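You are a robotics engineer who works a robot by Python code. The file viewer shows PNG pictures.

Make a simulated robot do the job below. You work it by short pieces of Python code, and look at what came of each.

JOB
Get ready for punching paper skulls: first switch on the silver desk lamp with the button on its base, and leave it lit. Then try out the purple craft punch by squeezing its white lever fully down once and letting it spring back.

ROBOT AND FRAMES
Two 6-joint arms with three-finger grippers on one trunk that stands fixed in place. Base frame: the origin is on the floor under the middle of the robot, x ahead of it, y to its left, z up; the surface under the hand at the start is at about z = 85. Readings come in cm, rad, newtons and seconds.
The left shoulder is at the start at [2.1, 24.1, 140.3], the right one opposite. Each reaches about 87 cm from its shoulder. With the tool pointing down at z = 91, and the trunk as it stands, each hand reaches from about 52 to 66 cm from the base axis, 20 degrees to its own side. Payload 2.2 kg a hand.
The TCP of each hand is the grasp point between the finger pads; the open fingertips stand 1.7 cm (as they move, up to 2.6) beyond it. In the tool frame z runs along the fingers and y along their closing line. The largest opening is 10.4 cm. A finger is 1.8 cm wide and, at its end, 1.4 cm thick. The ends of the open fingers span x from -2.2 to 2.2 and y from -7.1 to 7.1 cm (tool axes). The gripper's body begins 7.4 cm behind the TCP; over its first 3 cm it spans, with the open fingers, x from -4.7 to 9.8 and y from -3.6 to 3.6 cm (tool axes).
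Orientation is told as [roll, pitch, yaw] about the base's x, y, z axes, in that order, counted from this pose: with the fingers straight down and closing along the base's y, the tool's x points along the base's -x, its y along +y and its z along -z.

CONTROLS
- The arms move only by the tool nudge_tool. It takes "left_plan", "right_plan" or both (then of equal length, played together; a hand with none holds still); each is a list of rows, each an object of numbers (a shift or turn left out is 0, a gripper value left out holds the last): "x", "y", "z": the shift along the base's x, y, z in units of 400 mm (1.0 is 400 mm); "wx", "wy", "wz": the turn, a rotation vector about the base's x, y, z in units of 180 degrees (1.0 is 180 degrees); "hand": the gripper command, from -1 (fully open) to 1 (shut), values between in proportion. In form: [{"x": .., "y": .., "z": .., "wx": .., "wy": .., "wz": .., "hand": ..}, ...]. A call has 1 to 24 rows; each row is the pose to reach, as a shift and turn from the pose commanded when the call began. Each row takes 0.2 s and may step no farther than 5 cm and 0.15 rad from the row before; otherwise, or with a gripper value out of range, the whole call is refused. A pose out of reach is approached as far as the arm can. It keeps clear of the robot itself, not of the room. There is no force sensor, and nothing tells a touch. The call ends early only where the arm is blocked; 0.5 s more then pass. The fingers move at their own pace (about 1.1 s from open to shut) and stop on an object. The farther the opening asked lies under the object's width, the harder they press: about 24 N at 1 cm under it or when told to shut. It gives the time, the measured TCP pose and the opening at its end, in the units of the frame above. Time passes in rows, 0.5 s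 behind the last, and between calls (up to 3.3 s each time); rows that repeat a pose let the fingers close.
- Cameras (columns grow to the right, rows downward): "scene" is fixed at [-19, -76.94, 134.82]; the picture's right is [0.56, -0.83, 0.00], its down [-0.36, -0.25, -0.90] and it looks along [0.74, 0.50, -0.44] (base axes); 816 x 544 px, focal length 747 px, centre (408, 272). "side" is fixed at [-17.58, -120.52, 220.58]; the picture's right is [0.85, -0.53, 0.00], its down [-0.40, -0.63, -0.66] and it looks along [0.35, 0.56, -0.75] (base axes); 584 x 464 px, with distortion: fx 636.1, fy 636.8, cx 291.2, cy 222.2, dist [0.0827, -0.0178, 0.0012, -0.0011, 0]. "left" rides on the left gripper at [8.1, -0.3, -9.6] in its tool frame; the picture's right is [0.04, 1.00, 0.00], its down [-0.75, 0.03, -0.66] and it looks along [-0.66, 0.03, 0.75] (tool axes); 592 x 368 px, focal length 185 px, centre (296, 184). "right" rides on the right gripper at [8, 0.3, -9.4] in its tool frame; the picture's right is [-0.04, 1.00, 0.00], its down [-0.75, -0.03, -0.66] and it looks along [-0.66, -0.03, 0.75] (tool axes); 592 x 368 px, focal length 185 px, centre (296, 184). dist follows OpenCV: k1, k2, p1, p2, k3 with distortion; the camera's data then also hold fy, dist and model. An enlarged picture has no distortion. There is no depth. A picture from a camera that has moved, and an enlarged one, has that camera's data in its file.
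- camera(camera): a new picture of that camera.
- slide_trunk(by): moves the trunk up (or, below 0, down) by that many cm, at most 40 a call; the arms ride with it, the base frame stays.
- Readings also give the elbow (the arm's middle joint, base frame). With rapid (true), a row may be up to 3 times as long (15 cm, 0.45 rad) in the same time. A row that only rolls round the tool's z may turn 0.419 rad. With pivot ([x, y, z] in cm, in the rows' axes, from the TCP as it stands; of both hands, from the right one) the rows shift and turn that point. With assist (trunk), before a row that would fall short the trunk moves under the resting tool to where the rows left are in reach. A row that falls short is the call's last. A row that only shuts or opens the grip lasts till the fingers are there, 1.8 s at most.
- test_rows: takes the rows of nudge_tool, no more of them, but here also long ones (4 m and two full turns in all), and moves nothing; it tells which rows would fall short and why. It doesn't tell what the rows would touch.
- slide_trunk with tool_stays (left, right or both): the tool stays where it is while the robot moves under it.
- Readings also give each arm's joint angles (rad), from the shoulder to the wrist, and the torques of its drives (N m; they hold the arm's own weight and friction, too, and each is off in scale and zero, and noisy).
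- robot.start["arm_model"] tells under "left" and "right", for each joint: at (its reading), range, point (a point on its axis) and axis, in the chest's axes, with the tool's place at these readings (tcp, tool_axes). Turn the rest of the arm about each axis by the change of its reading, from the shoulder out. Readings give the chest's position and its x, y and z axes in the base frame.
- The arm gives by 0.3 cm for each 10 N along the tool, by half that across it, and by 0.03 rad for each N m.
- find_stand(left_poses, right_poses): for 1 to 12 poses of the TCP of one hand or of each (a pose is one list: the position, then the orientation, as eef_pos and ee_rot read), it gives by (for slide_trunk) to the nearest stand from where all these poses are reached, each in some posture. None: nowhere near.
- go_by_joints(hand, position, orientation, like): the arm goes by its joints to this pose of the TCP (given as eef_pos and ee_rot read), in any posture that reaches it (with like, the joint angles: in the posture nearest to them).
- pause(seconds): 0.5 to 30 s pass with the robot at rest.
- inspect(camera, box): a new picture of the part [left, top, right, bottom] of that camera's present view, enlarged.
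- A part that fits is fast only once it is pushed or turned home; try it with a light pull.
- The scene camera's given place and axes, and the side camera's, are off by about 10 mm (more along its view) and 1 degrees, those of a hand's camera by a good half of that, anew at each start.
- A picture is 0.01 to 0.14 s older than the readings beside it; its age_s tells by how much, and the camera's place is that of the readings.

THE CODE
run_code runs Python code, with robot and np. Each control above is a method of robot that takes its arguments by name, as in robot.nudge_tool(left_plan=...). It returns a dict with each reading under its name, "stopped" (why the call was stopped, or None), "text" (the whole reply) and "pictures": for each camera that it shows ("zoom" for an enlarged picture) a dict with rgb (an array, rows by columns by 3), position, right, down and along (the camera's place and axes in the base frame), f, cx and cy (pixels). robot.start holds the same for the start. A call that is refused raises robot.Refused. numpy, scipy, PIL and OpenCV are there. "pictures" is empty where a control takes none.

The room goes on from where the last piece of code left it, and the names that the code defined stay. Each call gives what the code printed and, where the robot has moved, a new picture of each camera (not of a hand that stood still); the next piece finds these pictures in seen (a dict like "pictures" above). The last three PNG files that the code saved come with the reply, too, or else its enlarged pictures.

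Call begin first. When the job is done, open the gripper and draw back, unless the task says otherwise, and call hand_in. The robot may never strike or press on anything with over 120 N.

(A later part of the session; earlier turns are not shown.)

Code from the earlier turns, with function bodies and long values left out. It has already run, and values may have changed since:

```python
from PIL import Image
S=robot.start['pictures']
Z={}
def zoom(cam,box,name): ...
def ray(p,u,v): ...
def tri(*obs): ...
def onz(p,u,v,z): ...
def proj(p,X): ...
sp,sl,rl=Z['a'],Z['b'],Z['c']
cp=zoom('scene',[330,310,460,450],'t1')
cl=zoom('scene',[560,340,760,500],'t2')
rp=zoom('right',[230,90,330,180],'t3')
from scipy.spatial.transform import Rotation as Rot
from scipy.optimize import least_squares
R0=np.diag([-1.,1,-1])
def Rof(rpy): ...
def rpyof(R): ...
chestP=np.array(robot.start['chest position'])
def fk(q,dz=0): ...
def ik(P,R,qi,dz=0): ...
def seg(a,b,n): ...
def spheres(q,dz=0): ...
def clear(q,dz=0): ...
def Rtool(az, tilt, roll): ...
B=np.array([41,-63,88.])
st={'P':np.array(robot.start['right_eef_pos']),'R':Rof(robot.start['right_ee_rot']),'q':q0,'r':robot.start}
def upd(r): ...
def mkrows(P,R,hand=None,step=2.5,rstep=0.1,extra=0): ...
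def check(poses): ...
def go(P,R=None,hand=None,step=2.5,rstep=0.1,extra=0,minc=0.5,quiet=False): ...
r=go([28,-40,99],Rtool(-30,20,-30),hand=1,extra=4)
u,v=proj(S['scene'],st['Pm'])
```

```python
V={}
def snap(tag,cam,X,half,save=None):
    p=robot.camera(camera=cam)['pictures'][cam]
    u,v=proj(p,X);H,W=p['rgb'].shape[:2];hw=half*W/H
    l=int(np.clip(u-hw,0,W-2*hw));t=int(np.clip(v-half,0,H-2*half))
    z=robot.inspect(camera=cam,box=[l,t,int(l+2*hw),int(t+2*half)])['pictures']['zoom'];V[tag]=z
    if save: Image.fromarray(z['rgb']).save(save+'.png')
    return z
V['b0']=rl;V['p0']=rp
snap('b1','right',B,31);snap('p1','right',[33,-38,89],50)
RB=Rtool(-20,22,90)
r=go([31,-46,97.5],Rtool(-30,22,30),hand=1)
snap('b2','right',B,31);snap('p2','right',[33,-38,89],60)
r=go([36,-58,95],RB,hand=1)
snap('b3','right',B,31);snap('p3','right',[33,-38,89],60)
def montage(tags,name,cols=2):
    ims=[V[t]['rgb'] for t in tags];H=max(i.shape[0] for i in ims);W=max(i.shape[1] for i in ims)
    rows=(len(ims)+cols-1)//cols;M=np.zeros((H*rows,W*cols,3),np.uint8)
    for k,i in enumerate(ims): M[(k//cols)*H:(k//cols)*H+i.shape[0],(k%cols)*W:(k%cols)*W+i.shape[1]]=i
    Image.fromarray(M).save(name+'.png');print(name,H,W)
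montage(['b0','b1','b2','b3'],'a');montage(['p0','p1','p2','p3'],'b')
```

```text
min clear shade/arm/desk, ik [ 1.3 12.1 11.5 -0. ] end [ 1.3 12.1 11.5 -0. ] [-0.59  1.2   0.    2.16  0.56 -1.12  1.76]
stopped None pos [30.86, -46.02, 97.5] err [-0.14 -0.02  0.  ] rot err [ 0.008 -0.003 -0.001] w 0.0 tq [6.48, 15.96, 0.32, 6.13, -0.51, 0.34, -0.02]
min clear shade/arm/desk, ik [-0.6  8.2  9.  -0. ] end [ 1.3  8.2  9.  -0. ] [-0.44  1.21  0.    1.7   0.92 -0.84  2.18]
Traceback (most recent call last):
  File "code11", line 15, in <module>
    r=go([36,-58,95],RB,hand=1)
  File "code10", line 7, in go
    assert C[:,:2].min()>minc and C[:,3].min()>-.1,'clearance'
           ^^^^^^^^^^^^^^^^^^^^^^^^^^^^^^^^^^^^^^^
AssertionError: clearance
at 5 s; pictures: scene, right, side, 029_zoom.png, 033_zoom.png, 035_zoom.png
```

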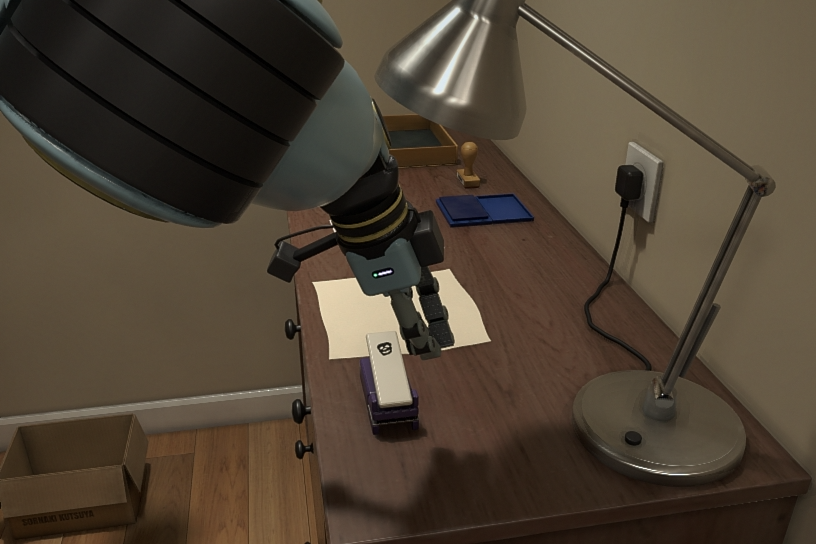

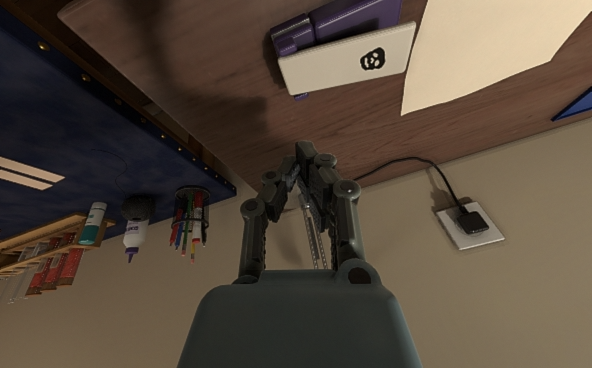

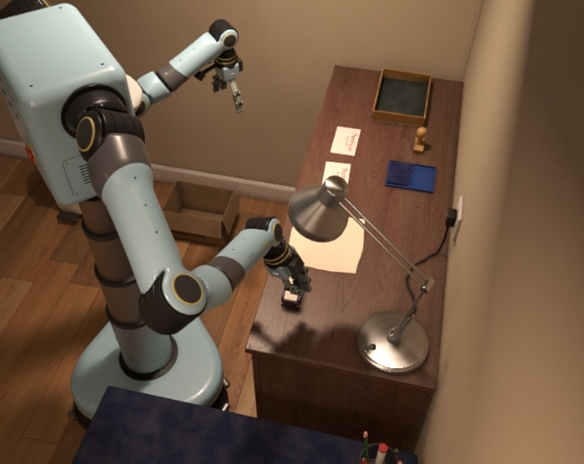

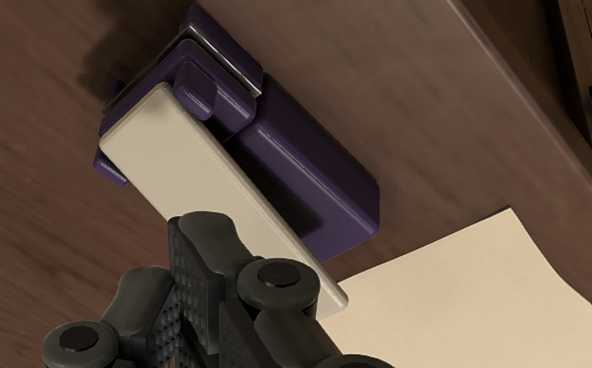

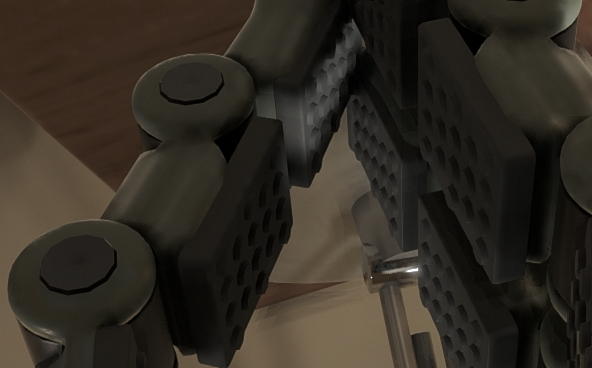

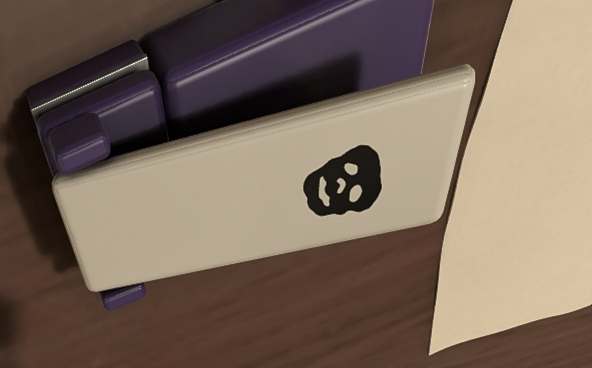

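```python
def montage(tags,name,cols=2):
    ims=[V[t]['rgb'] for t in tags];H=max(i.shape[0] for i in ims);W=max(i.shape[1] for i in ims)
    rows=(len(ims)+cols-1)//cols;M=np.zeros((H*rows,W*cols,3),np.uint8)
    for k,i in enumerate(ims): M[(k//cols)*H:(k//cols)*H+i.shape[0],(k%cols)*W:(k%cols)*W+i.shape[1]]=i
    Image.fromarray(M).save(name+'.png');print(name,H,W)
_sph=spheres
def spheres(q,dz=0):
    p,T,J=fk(q,dz);return np.vstack([_sph(q,dz),[*(p+T@[0,5.5,-11]),3.2]])
st['dz']=0
def check(poses,q=None,dz=None):
    q=st['q'] if q is None else q;C=[];dz=st['dz'] if dz is None else dz
    for p,R in poses:
        q,e=ik(p,R,q,dz);C.append([*clear(q,dz),-e])
    C=np.array(C);print('min clear shade/arm/desk, ik',C.min(0).round(1),'end',C[-1].round(1),q.round(2));check.q=q;return C
def plan(way,dz=0):
    s=dict(st);q=st['q']
    for P,R in way:
        rows,poses=mkrows(P,R);check(poses,q,dz);q=check.q;st['P']=np.array(P,float);st['R']=R
    st.update(s)
for dz in (0,6):
    print(dz);plan([([30,-48,94],Rtool(-25,26,50)),([32,-57,93.5],Rtool(-20,25,90)),([39.5,-62.5,93],Rtool(-20,25,90)),([40.5,-63,89.5],Rtool(-20,25,90))],dz)
print(tri((V['p2'],430,354),(S['right'],277,192)), tri((V['p2'],341,185),(rp,333,250)),tri((V['p1'],512,207),(rp,519,209)))
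montage(['b0','b1'],'a')
```

```text
0
min clear shade/arm/desk, ik [ 2.5 13.2  7.9 -0. ] end [ 5.3 15.7  7.9 -0. ] [-0.69  1.16  0.    2.07  0.43 -0.92  2.05]
min clear shade/arm/desk, ik [ 4.3 13.2  7.4 -0. ] end [ 4.9 13.2  7.4 -0. ] [-0.77  1.42  0.    1.8   0.7  -0.55  2.61]
min clear shade/arm/desk, ik [ 4.   4.2  6.9 -0. ] end [ 4.5  4.2  6.9 -0. ] [-0.21  1.02  0.    1.44  0.92 -0.87  1.87]
min clear shade/arm/desk, ik [ 5.5  2.6  3.4 -0. ] end [ 6.3  2.6  3.4 -0. ] [-0.09  0.9   0.    1.29  0.87 -0.88  1.73]
6
min clear shade/arm/desk, ik [ 2.5 13.2  7.9 -0. ] end [ 5.3 15.7  7.9 -0. ] [-0.55  0.84  0.    1.9   0.37 -0.92  1.74]
min clear shade/arm/desk, ik [ 4.3 13.2  7.4 -0. ] end [ 4.9 13.2  7.4 -0. ] [-0.49  1.    0.    1.63  0.72 -0.71  2.13]
min clear shade/arm/desk, ik [ 4.   4.2  6.9 -0. ] end [ 4.4  4.2  6.9 -0. ] [-0.1   0.85  0.    1.26  0.84 -0.83  1.7 ]
min clear shade/arm/desk, ik [ 5.   2.6  3.4 -0. ] end [ 5.5  2.6  3.4 -0. ] [ 0.02  0.76  0.    1.07  0.82 -0.79  1.56]
(array([ 48.14, -42.73,  87.17]), [0.62, 0.62]) (array([ 33.73, -38.77,  93.02]), [0.6, 0.6]) (array([ 36.79, -29.66,  85.29]), [0.21, 0.21])
a 368 592
at 5 s; pictures: a.png
```

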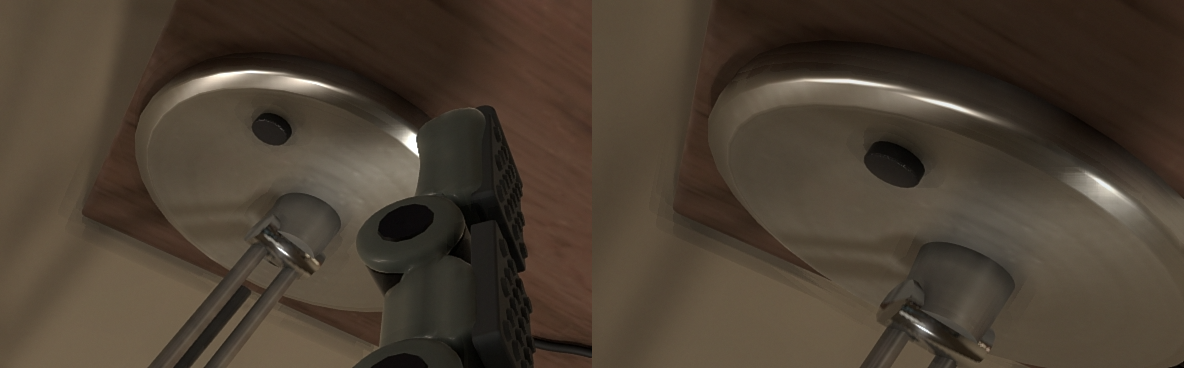

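```python
r=go([30,-49,94.5],Rtool(-25,26,50),hand=1)
snap('b3','right',B,40);snap('p3','right',[33,-38,89],70)
r=robot.slide_trunk(by=6,tool_stays='right');upd(r);print(r['text'])
st['dz']=r['chest position'][2]-chestP[2];st['P']=st['Pm'].copy();st['R']=st['Rm'].copy()
RB=Rtool(-20,25,90)
r=go([33,-58,93.5],RB,hand=1)
snap('b4','right',B,40);
montage(['b3','p3','b4'],'a')
```

```text
min clear shade/arm/desk, ik [ 2.3 13.   8.4 -0. ] end [ 4.8 15.2  8.4 -0. ] [-0.74  1.27  0.    2.06  0.43 -0.86  2.15]
stopped None pos [29.91, -49.17, 94.44] err [-0.09 -0.17 -0.06] rot err [ 0.001 -0.006 -0.   ] w 0.0 tq [5.44, 14.87, 0.29, 5.5, -0.58, 0.18, -0.11]
time_s: 7.8
left_eef_pos: [50.13, 24.07, 105.55]
left_ee_rot: [0.001, 0.0, 0.001]
left_gripper_width: 10.4
left_joint angles: [0.456, 0.002, 0.0, 1.536, 0.002, -1.991, 0.002]
left_joint torques: [19.71, -2.06, 2.31, 8.89, 0.31, 0.07, 0.15]
left_elbow: [19.77, 24.39, 116.48]
right_eef_pos: [30.01, -49.06, 94.53]
right_ee_rot: [0.361, -0.286, -1.359]
right_gripper_width: 0.0
right_joint angles: [-0.576, 0.899, 0.0, 1.901, 0.4, -0.892, 1.77]
right_joint torques: [3.19, 15.27, 0.25, 7.86, -0.54, 0.61, 0.03]
right_elbow: [-7.28, -51.21, 126.66]
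trunk travel left (down, up): [-65.5, 8.7]
chest position: [0.01, 0.02, 146.05]
chest axes: [[1.0, 0.0, -0.0019], [0.0, 1.0, 0.0001], [0.0019, -0.0001, 1.0]]
min clear shade/arm/desk, ik [ 3.9 11.9  7.4 -0. ] end [ 4.7 11.9  7.4 -0. ] [-0.45  0.99  0.    1.59  0.76 -0.73  2.08]
stopped None pos [32.83, -58.1, 93.45] err [-0.17 -0.1  -0.05] rot err [ 0.006 -0.003 -0.   ] w 0.0 tq [5.25, 19.08, 0.44, 5.7, -0.33, 0.91, 0.03]
a 368 592
at 10 s; pictures: scene, right, left, side, a.png
```

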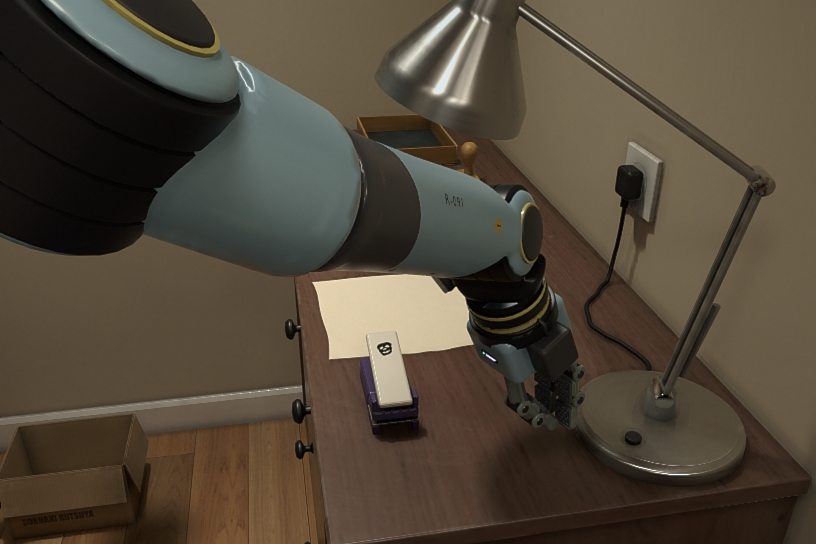

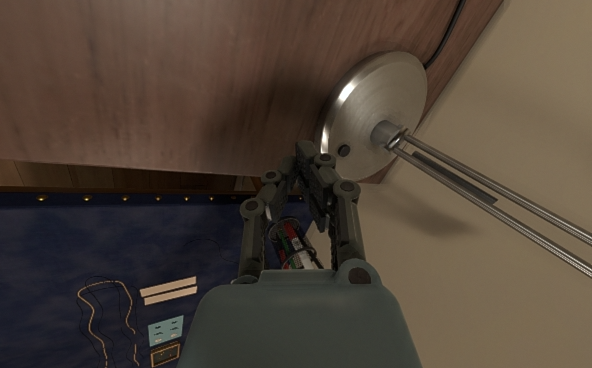

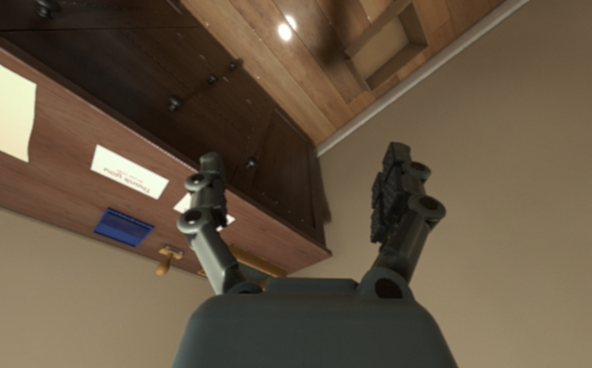

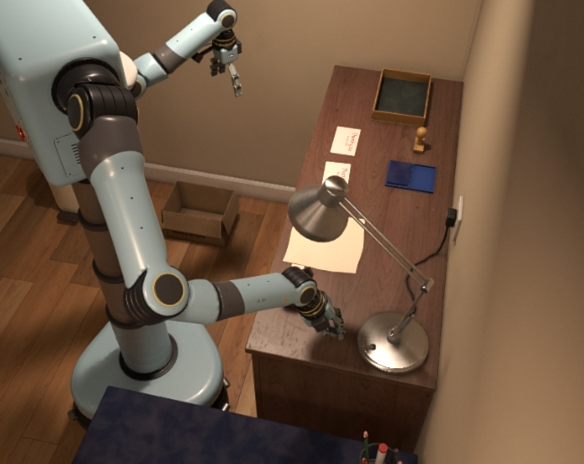

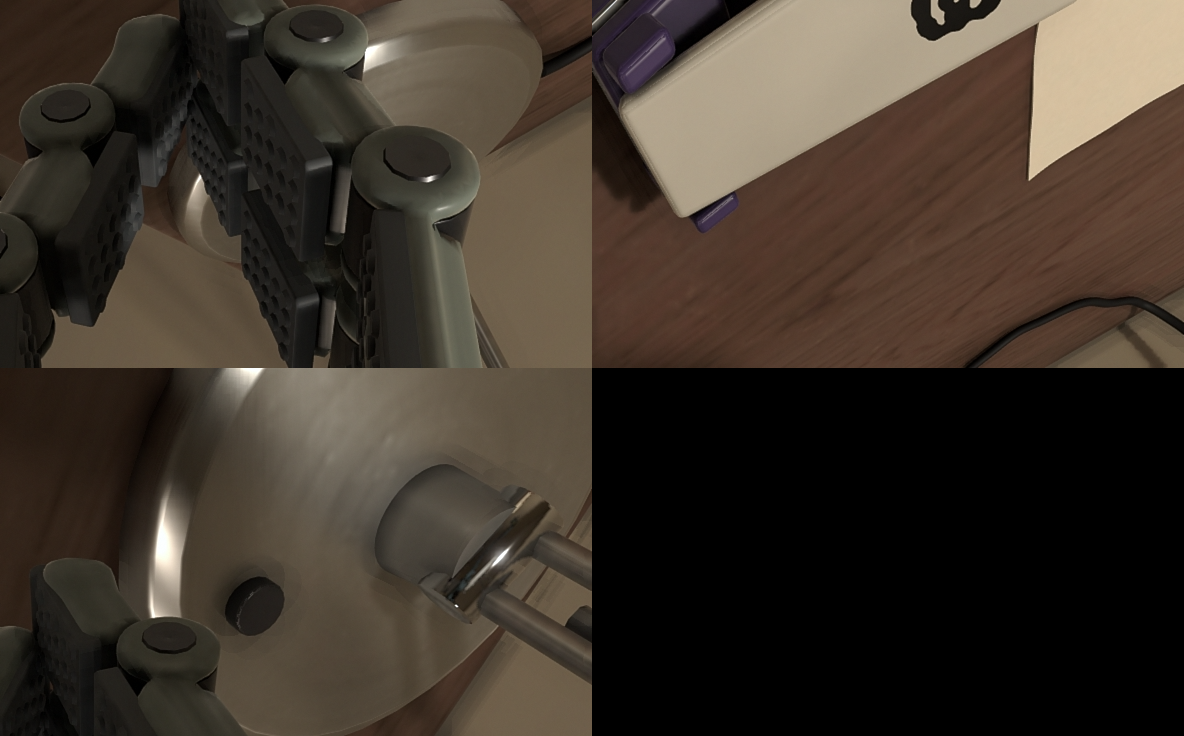

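```python
snap('s4','scene',st['Pm']+[3,-2,-2],55,'b')
snap('d4','side',st['Pm']+[3,-2,-2],40,'c')
r=go([34,-64,93.5],RB,hand=1)
snap('b5','right',B,31)
r=go([40,-62.5,94],RB,hand=1)
snap('b6','right',B,31)
montage(['b5','b6'],'a')
```

```text
min clear shade/arm/desk, ik [ 5.6  9.3  7.4 -0. ] end [ 7.8  9.3  7.4 -0. ] [-0.35  1.01  0.    1.37  0.98 -0.69  1.8 ]
stopped None pos [33.78, -64.01, 93.47] err [-0.22 -0.01 -0.03] rot err [ 0.009 -0.002 -0.   ] w 0.0 tq [6.32, 23.19, 0.16, 4.64, -0.16, 1.17, -0.03]
min clear shade/arm/desk, ik [ 3.8  3.9  7.6 -0. ] end [ 3.8  3.9  7.9 -0. ] [-0.1   0.87  0.    1.29  0.85 -0.86  1.73]
stopped None pos [39.75, -62.46, 94.1] err [-0.25  0.04  0.1 ] rot err [0.005 0.    0.001] w 0.0 tq [9.45, 22.71, 0.12, 7.25, -0.05, 1.27, 0.01]
a 368 592
at 12 s; pictures: scene, right, side, b.png, c.png, a.png
```

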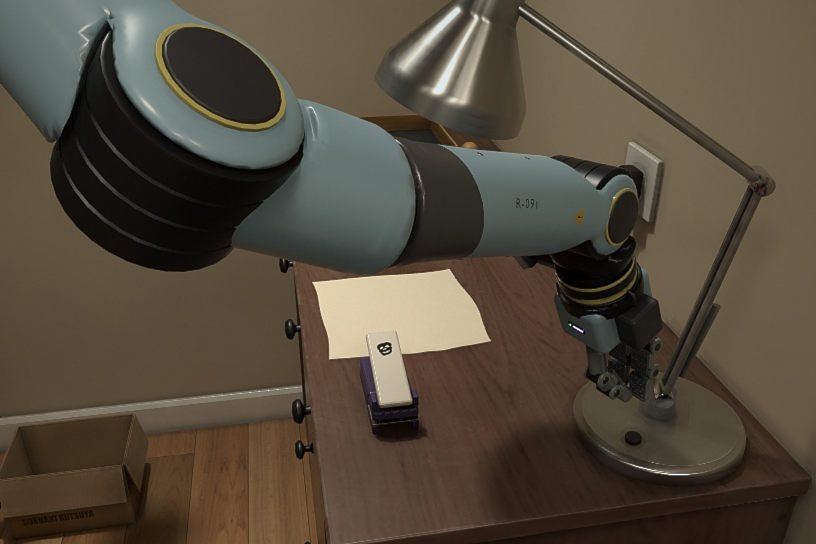

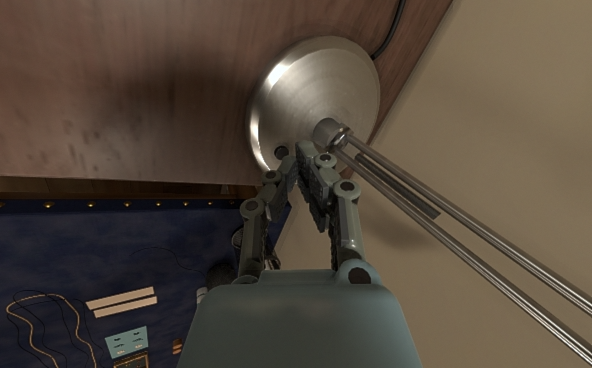

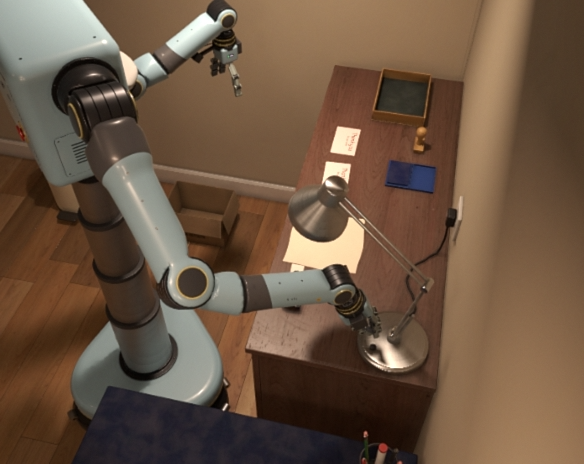

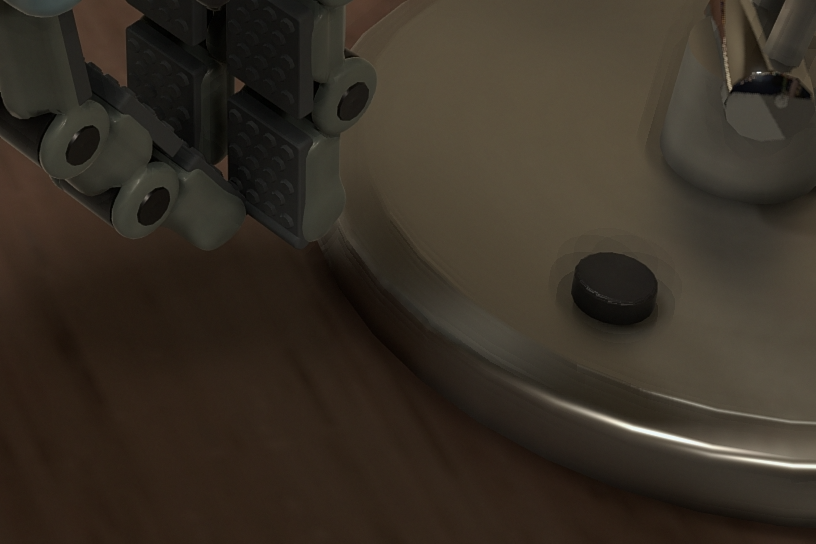

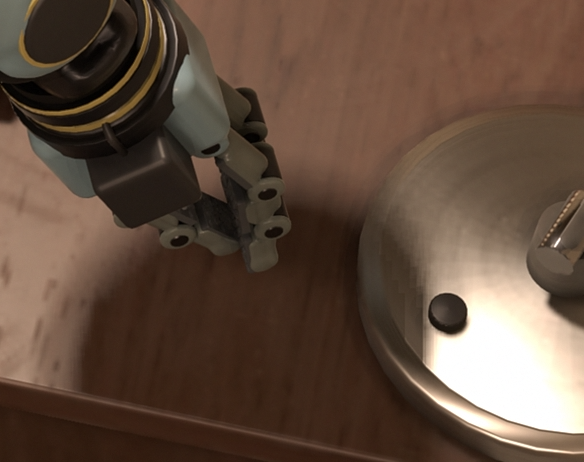

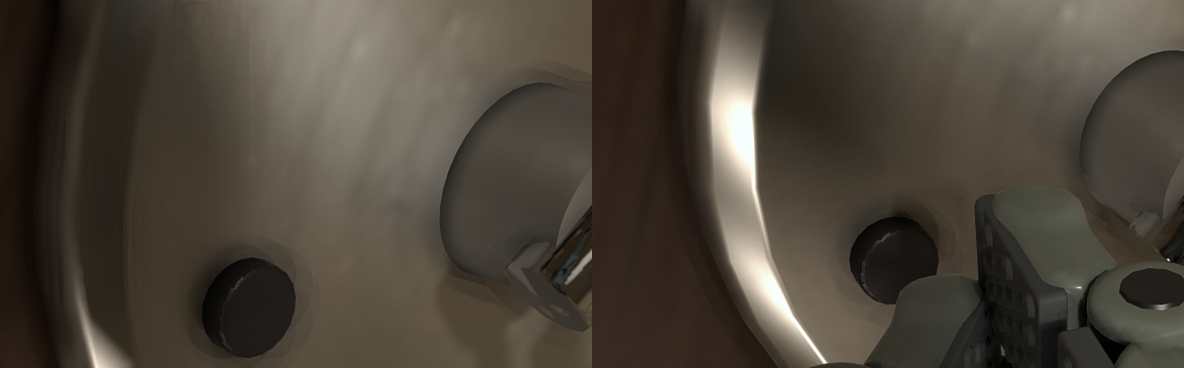

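```python
def camR(p): return np.array([p['right'],p['down'],p['along']]).T
Rs=Rof(robot.start['right_ee_rot']);Ps=np.array(robot.start['right_eef_pos'])
pc=seen['right'];Rtc=st['Rm'].T@camR(pc);Ptc=st['Rm'].T@(pc['position']-st['Pm'])
print(Ptc,Rs.T@(S['right']['position']-Ps))
def toolpose(p):
    R=camR(p)@Rtc.T;return p['position']-R@Ptc,R
def kind(p):
    if np.allclose(p['position'],S['scene']['position'],atol=.01):return 0
    if np.allclose(p['position'],S['side']['position'],atol=.01):return 1
    return 2
def corr(p,c):
    k=kind(p);R=camR(p);o=dict(p);o['position']=p['position']+R@c[6*k:6*k+3]
    R2=R@Rot.from_rotvec(c[6*k+3:6*k+6]).as_matrix();o['right'],o['down'],o['along']=R2.T;return o
def nrm(p,u,v):
    o,d=ray(p,u,v);d=camR(p).T@d;return d[:2]/d[2]
W={ 'btn':[(cl,317,327),(sl,179,265),(V['b0'],270,131),(V['b1'],301,167),(V['b4'],262,239),(V['b5'],258,313),(V['b6'],308,268)],
 'pl':[(cp,153,191),(sp,220,91),(rp,519,209),(V['p1'],512,207)],
 'pr':[(cp,781,122),(S['side'],355,273),(S['right'],277,192),(V['p2'],430,354),(V['p3'],437,180)],
 'nose':[(cp,369,152),(sp,299,166),(rp,333,248),(V['p2'],341,185)],
 'dc':[(S['scene'],808,479),(S['side'],436,388),(V['b0'],82,214),(V['b1'],83,210)]}
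T4=toolpose(V['b4'])
# tool features: (picture,u,v,toolpose,sign of x)
TF={'td':[(V['s4'],153,207,T4,-1),(V['d4'],179,240,T4,-1),(V['b3'],65,104,toolpose(V['b3']),1),(V['b2'],191,78,toolpose(V['b2']),1)],
 'fd':[(V['s4'],352,101,T4,-1),(V['d4'],273,232,T4,-1),(V['b3'],316,27,toolpose(V['b3']),1),(V['b4'],169,269,T4,1)],
 'tm':[(V['s4'],82,145,T4,-1),(V['b2'],78,264,toolpose(V['b2']),1)],
 'fm':[(V['d4'],267,193,T4,-1),(V['b3'],417,160,toolpose(V['b3']),1)]}
init={'td':[1,-2,-.5],'fd':[2.2,2,-.5],'tm':[1,-3,-3],'fm':[2.2,3,-3]}
def BA():
    names=list(W);tn=list(TF)
    x0=np.r_[np.zeros(18),np.concatenate([tri(*W[n])[0] for n in names]),np.concatenate([init[n] for n in tn])]
    def res(x,show=False):
        c=x[:18];out=list(c/np.array([.8,.8,1.2,.015,.015,.015]*2+[.45,.45,.45,.008,.008,.008]))
        def one(p,u,v,X,n):
            q=corr(p,c);d=camR(q).T@(X-q['position']);e=(d[:2]/d[2]-nrm(p,u,v))*d[2]
            sg=np.hypot(0.08 if kind(p)==2 else .04,1.5*d[2]/p['f'])
            if show: print(n,kind(p),e.round(2),end=' | ')
            out.extend(e/sg)
        for i,n in enumerate(names):
            for p,u,v in W[n]: one(p,u,v,x[18+3*i:21+3*i],n)
        k=18+3*len(names)
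        for i,n in enumerate(tn):
            for p,u,v,(P,R),s in TF[n]: one(p,u,v,P+R@(x[k+3*i:k+3*i+3]*[s,1,1]),n)
        return np.array(out)
    s=least_squares(res,x0);res(s.x,True);print('\ncost',s.cost,len(s.fun)-len(x0))
    sd=np.sqrt(np.diag(np.linalg.inv(s.jac.T@s.jac)))
    print(s.x[:18].reshape(3,6).round(3))
    o={}
    for i,n in enumerate(names+tn): o[n]=s.x[18+3*i:21+3*i];print(n,o[n].round(2),sd[18+3*i:21+3*i].round(2))
    return s.x[:18],o
CC,PT=BA()
snap('s6','scene',PT['btn']+[0,0,2.5],46,'b');snap('d6','side',PT['btn']+[0,0,2.5],39,'c')
```

```text
[ 8.00649272  0.31319829 -9.42186718] [ 8.11850759  0.24619953 -9.48378196]
btn 0 [-0.01  0.02] | btn 1 [ 0.02 -0.  ] | btn 2 [-0.    0.08] | btn 2 [-0.01  0.01] | btn 2 [-0.    0.05] | btn 2 [-0.02 -0.03] | btn 2 [-0. -0.] | pl 0 [-0.   -0.01] | pl 1 [ 0.01 -0.01] | pl 2 [-0.05  0.03] | pl 2 [ 0.03 -0.07] | pr 0 [-0.02  0.02] | pr 1 [0.15 0.04] | pr 2 [-0.16  0.19] | pr 2 [ 0.07 -0.04] | pr 2 [0.01 0.09] | nose 0 [ 0.01 -0.01] | nose 1 [-0.02  0.02] | nose 2 [-0.07  0.01] | nose 2 [ 0.03 -0.05] | dc 0 [ 0.08 -0.15] | dc 1 [-0.15  0.01] | dc 2 [ 0.01 -0.  ] | dc 2 [ 0.   -0.06] | td 0 [0.   0.01] | td 1 [0.01 0.02] | td 2 [0.01 0.  ] | td 2 [0.   0.04] | fd 0 [0. 0.] | fd 1 [-0.01 -0.02] | fd 2 [ 0.   -0.02] | fd 2 [-0.    0.01] | tm 0 [-0. -0.] | tm 2 [-0.   -0.01] | fm 1 [-0.01 -0.01] | fm 2 [ 0.   -0.01] | 
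cost 11.566853850702808 45
[[ 6.500e-01  5.460e-01 -5.150e-01 -2.300e-02  4.000e-03 -6.000e-03]
 [-1.460e-01  2.700e-02  1.100e-02 -2.000e-03 -1.000e-03 -3.000e-03]
 [-1.130e-01 -4.700e-02 -1.491e+00 -1.000e-03 -6.000e-03  2.000e-03]]
btn [ 40.35 -64.28  87.37] [0.14 0.09 0.22]
pl [ 36.36 -29.57  85.25] [0.24 0.17 0.33]
pr [ 50.64 -43.27  85.13] [0.22 0.13 0.25]
nose [ 34.83 -38.75  90.88] [0.16 0.1  0.25]
dc [ 47.04 -79.38  84.97] [0.23 0.21 0.26]
td [ 0.97 -1.95 -0.16] [0.13 0.11 0.29]
fd [ 2.31  1.83 -0.26] [0.14 0.12 0.3 ]
tm [ 0.96 -2.8  -3.05] [0.15 0.12 0.28]
fm [ 2.27  2.68 -3.1 ] [0.17 0.13 0.31]
at 12 s; pictures: b.png, c.png
```

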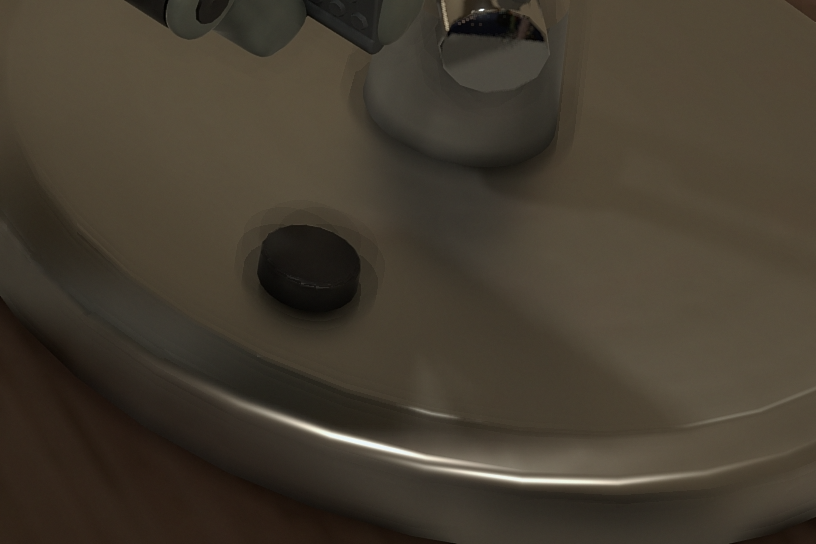

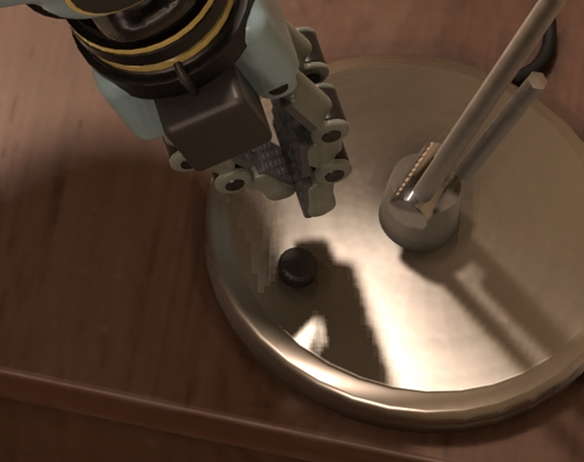

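```python
def C(p): return corr(p,CC)
def ontool(p,u,v,T,x):
    o,d=ray(C(p),u,v);P,R=T;o=R.T@(o-P);d=R.T@d;return (o+d*(x-o[0])/d[0]).round(2)
for n,uv,x in [('thumb bottom',(210,249),-.6),('thumb end',(244,215),-.7),('thumb back',(190,238),-.6),('finger pad tip',(302,248),-2.2),('finger back tip',(340,222),-2.0),('knuckle bottom',(135,238),-.9)]:
    t=ontool(V['s4'],*uv,T4,x);print(n,t,(RB@t).round(2))
T6=toolpose(V['b6'])
for n,uv,x in [('thumb back tip',(905-592,288),.7),('thumb in',(978-592,279),.8),('finger pad tip',(977-592,198),2.2),('finger back tip',(1075-592,192),2.0)]:
    t=ontool(V['b6'],*uv,T6,x);print(n,t,(RB@t).round(2))
print(tri((C(V['s4']),325,228),(C(V['d4']),262,262)),T4[0])
print('btn dia',np.linalg.norm(onz(C(cl),289,326,87.37)-onz(C(cl),346,329,87.37)))
print('post',tri((C(cl),415,180),(C(sl),285,195),(C(rl),290,250)))
print('elbow lamp',tri((C(S['scene']),764,184),(C(S['side']),428,285),(C(S['right']),80,313)))
print('shade',tri((C(Z['a']),580,225),(C(Z['b']),345,240)), tri((C(Z['a']),735,20),(C(Z['b']),415,200)))
# height of button: front rim top vs bottom in s6
Xf=onz(C(V['s6']),305,286,87.37)
for h in (.3,.4,.5,.6): print(h,proj(C(V['s6']),Xf-[0,0,h]))
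```

```text
thumb bottom [-0.6  -0.96  2.73] [ 0.06 -0.66 -2.88]
thumb end [-0.7  -0.1   2.55] [ 0.69 -1.   -2.35]
thumb back [-0.6  -1.27  2.  ] [-0.49 -0.46 -2.35]
finger pad tip [-2.2  -0.08  2.24] [ 0.07 -2.37 -2.06]
finger back tip [-2.    0.99  2.86] [ 1.29 -2.6  -2.17]
knuckle bottom [-0.9  -2.48  0.26] [-2.32 -0.11 -1.28]
thumb back tip [ 0.7  -1.23  2.44] [ 0.16  0.69 -2.73]
thumb in [ 0.8  -0.2   2.44] [ 1.07  0.46 -2.3 ]
finger pad tip [ 2.2  -0.15  2.15] [ 1.48  1.8  -2.01]
finger back tip [2.   1.13 2.58] [ 2.67  1.16 -1.86]
(array([ 33.38, -60.6 ,  91.69]), [0.12, 0.12]) [ 32.7849217  -58.15124184  93.50202727]
btn dia 1.590125781188393
post (array([ 45.84, -64.9 ,  89.54]), [0.14, 0.13, 0.12])
elbow lamp (array([ 47.91, -69.32, 112.13]), [0.15, 0.23, 0.1])
shade (array([ 40.94, -26.55,  91.11]), [3.23, 3.23]) (array([  7.84, -52.92, 116.58]), [4.15, 4.15])
0.3 (np.float64(302.9), np.float64(300.3))
0.4 (np.float64(302.0), np.float64(305.1))
0.5 (np.float64(301.1), np.float64(309.9))
0.6 (np.float64(300.3), np.float64(314.7))
at 12 s; pictures: none, as the robot has not moved
```

```python
ARM=np.vstack([seg([45.8,-64.9,88],[47.9,-69.3,112],25),seg([47.9,-69.3,112],[38.3,-50.5,127.2],25)])
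r=go([40.25,-64.2,91.3],RB,hand=1,step=1)
Bt=PT['btn']
snap('s7','scene',Bt+[0,0,2.5],46,'b');snap('d7','side',Bt+[0,0,1.5],39,'c');snap('b7','right',Bt,40,'a')
print('thumb low',st['Pm']+st['Rm']@[0,-1,2.7])
```

```text
min clear shade/arm/desk, ik [ 4.3  2.4  5.2 -0. ] end [ 5.7  2.4  5.2 -0. ] [-0.01  0.81  0.    1.11  0.87 -0.81  1.58]
stopped None pos [40.21, -64.24, 91.37] err [-0.04 -0.04  0.07] rot err [ 0.008 -0.002  0.002] w 0.0 tq [11.14, 22.29, 0.46, 7.04, -0.03, 1.05, -0.09]
thumb low [ 40.43766784 -64.29797009  88.50036469]
at 13 s; pictures: scene, right, side, b.png, c.png, a.png
```

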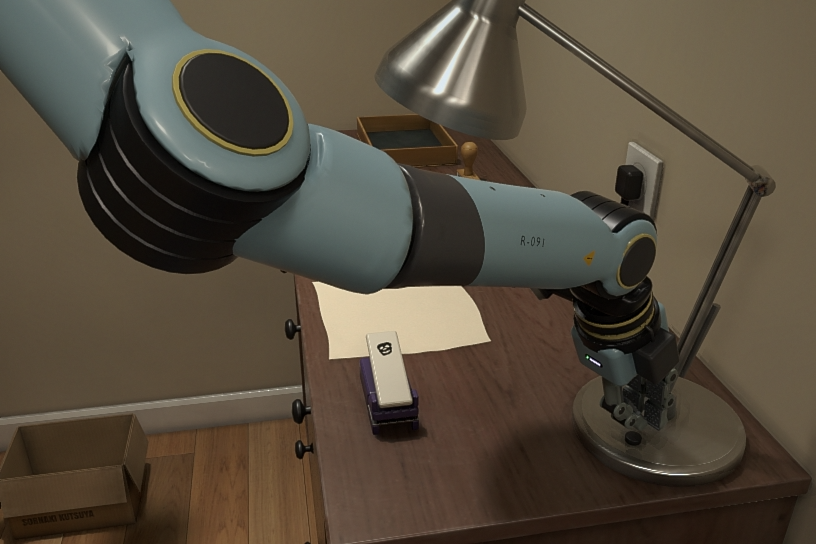

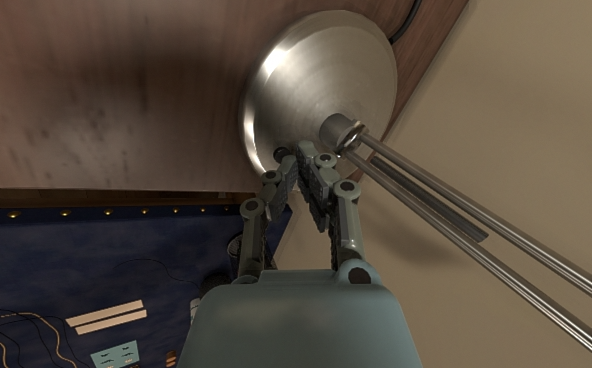

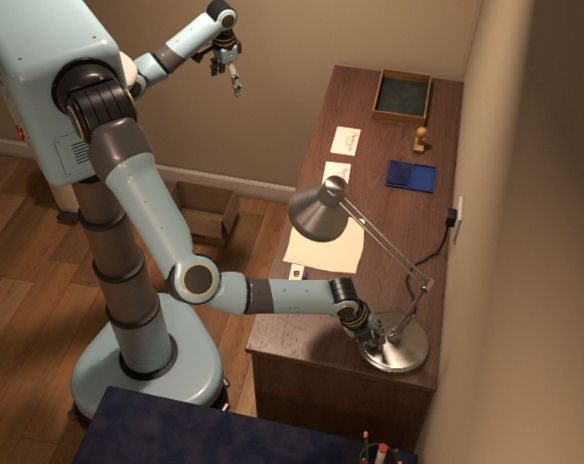

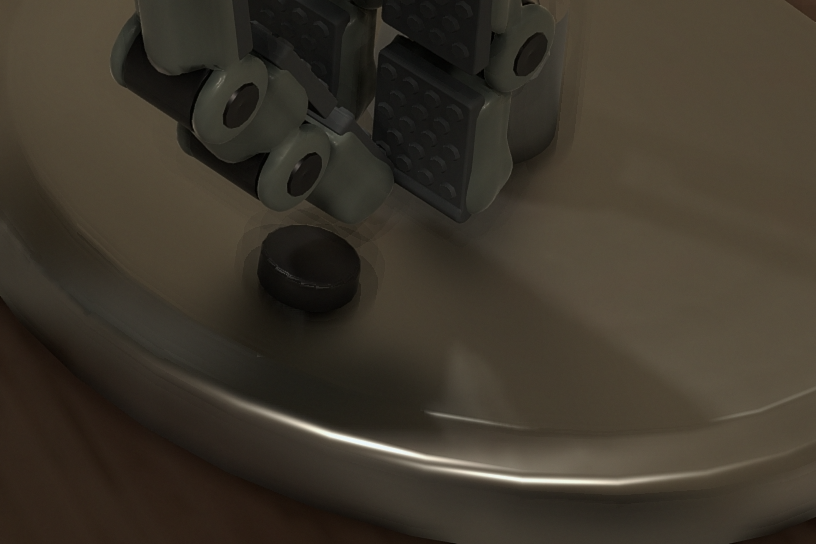

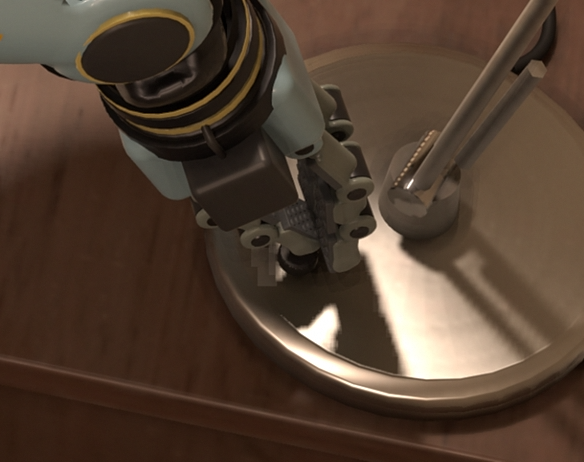

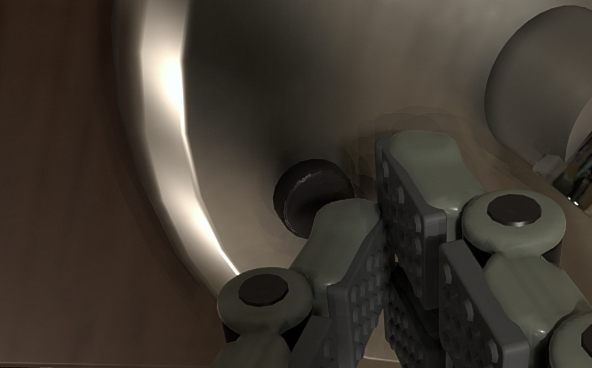

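```python
r=go([40.2,-64.2,90.5],RB,hand=1,step=.4,quiet=True)
r=go([40.2,-64.2,89.8],RB,hand=1,step=.2,quiet=True)
snap('s8','scene',Bt+[0,0,2.5],46,'b');snap('b8','right',Bt,40,'a')
print('thumb low',st['Pm']+st['Rm']@[0,-1,2.7])
```

```text
stopped None pos [39.99, -64.32, 90.37] err [-0.21 -0.12 -0.13] rot err [ 0.003 -0.003  0.003] w 0.0 tq [10.84, 21.95, 0.33, 7.7, 0.09, 1.19, -0.01]
stopped None pos [40.02, -64.28, 89.89] err [-0.18 -0.08  0.09] rot err [ 0.003 -0.003  0.003] w 0.0 tq [9.75, 21.27, 0.19, 7.33, 0.12, 0.88, 0.03]
thumb low [ 40.24922848 -64.35048921  87.02076917]
at 15 s; pictures: scene, right, side, b.png, a.png
```

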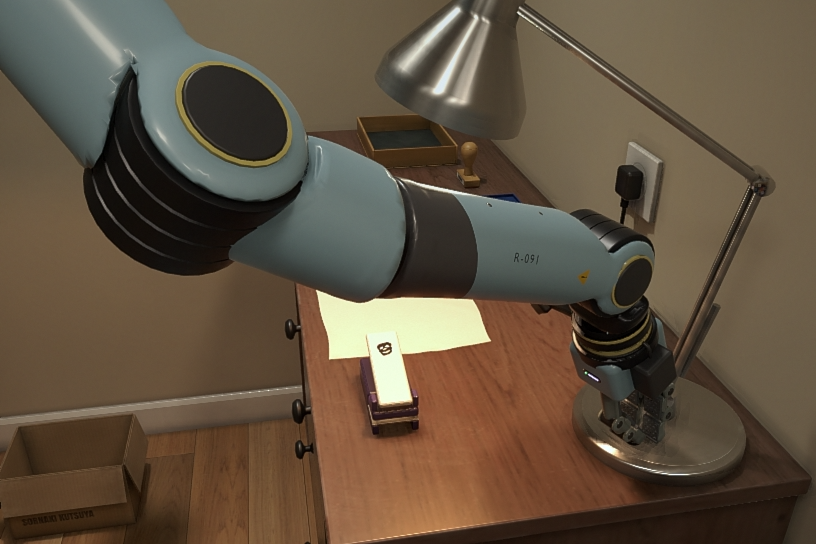

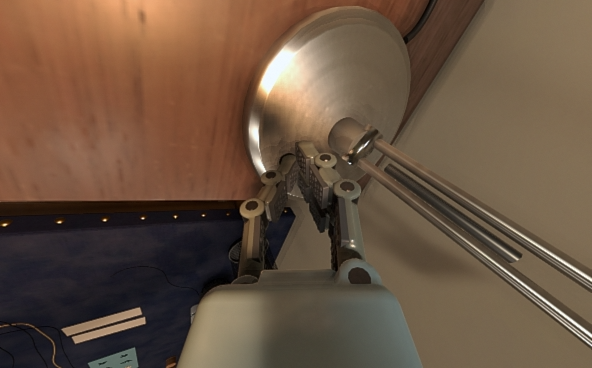

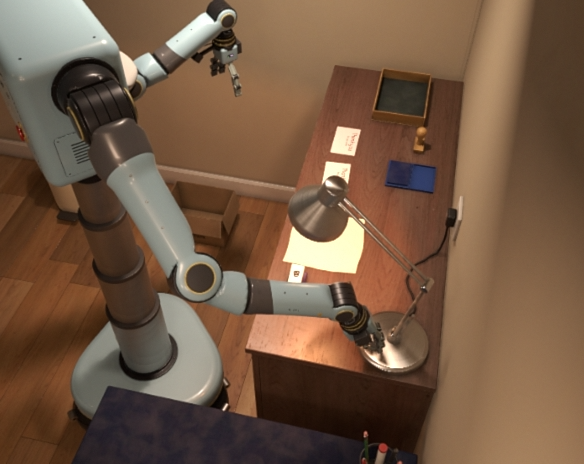

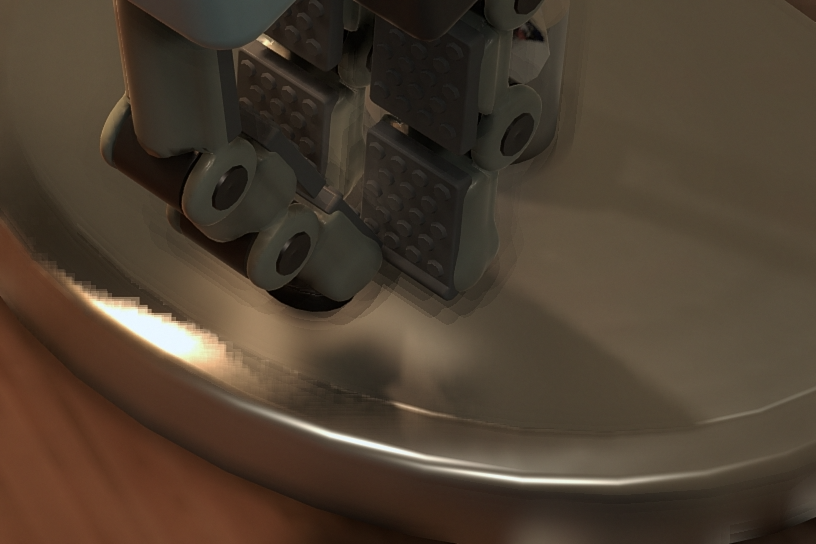

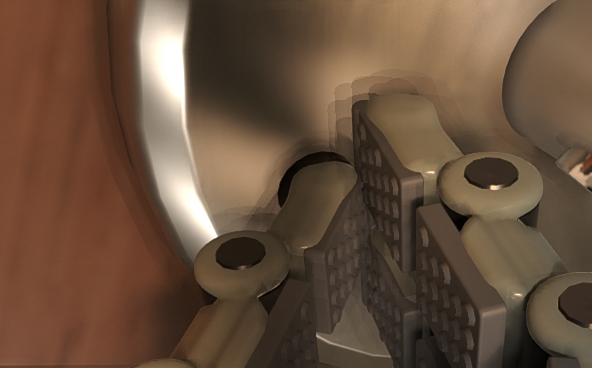

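```python
r=go([39.9,-64.0,93],RB,hand=1,step=1,quiet=True)
r=go([33,-58,93.5],RB,hand=1)
P1,P2=V['p1'],V['p2']
for n,o in {'lever far left':[(cp,298,93),(sp,274,109),(rp,400,262),(P2,473,68)],
 'lever far right':[(cp,412,83),(sp,347,121),(rp,351,307),(P2,441,219)],
 'lever near left':[(cp,347,368),(sp,229,311),(rp,236,100),(P2,55,179)],
 'lever near right':[(cp,473,354),(sp,302,322),(rp,193,156),(P2,90,291)],
 'body far left top':[(cp,274,189),(rp,418,225),(P1,379,231)],
 'body mid left top':[(rp,303,147),(P2,169,115),(cp,304,330)],
 'foot near left':[(cp,323,483),(sp,213,353),(rp,257,59),(P1,195,4)],
 'foot near right':[(cp,499,462),(sp,318,371)],
 'ear left':[(cp,325,335),(sp,222,282),(rp,262,106),(P2,78,145),(P1,198,97)],
 }.items():
    X,e=tri(*[(C(p),u,v) for p,u,v in o]);PT[n]=X;print(n,X,e)
snap('s9','scene',[33,-39,88],60,'a')
```

```text
stopped None pos [39.7, -64.17, 93.02] err [-0.2  -0.17  0.02] rot err [ 0.003 -0.003  0.001] w 0.0 tq [10.67, 22.86, 0.03, 6.51, 0.07, 1.04, -0.1]
min clear shade/arm/desk, ik [ 4.4  5.2  7.  -0. ] end [ 4.7 11.8  7.4 -0. ] [-0.45  0.99  0.    1.59  0.76 -0.73  2.08]
stopped None pos [32.95, -58.12, 93.58] err [-0.05 -0.12  0.08] rot err [-0.003 -0.004 -0.   ] w 0.0 tq [6.05, 18.87, 0.53, 5.38, -0.21, 0.87, -0.06]
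lever far left [ 35.41 -35.81  91.37] [0.08, 0.01, 0.06, 0.03]
lever far right [ 37.75 -38.1   91.37] [0.03, 0.02, 0.09, 0.07]
lever near left [ 28.95 -42.31  88.75] [0.08, 0.09, 0.03, 0.06]
lever near right [ 31.23 -44.61  88.84] [0.03, 0.1, 0.05, 0.1]
body far left top [ 35.64 -34.78  87.72] [0.02, 0.02, 0.04]
body mid left top [ 31.09 -39.79  87.98] [0.3, 0.25, 0.52]
foot near left [ 28.52 -41.8   85.21] [0.08, 0.02, 0.05, 0.13]
foot near right [ 32.01 -44.91  84.94] [0.02, 0.02]
ear left [ 29.17 -41.25  89.18] [0.12, 0.21, 0.09, 0.19, 0.05]
at 18 s; pictures: scene, right, side, a.png
```

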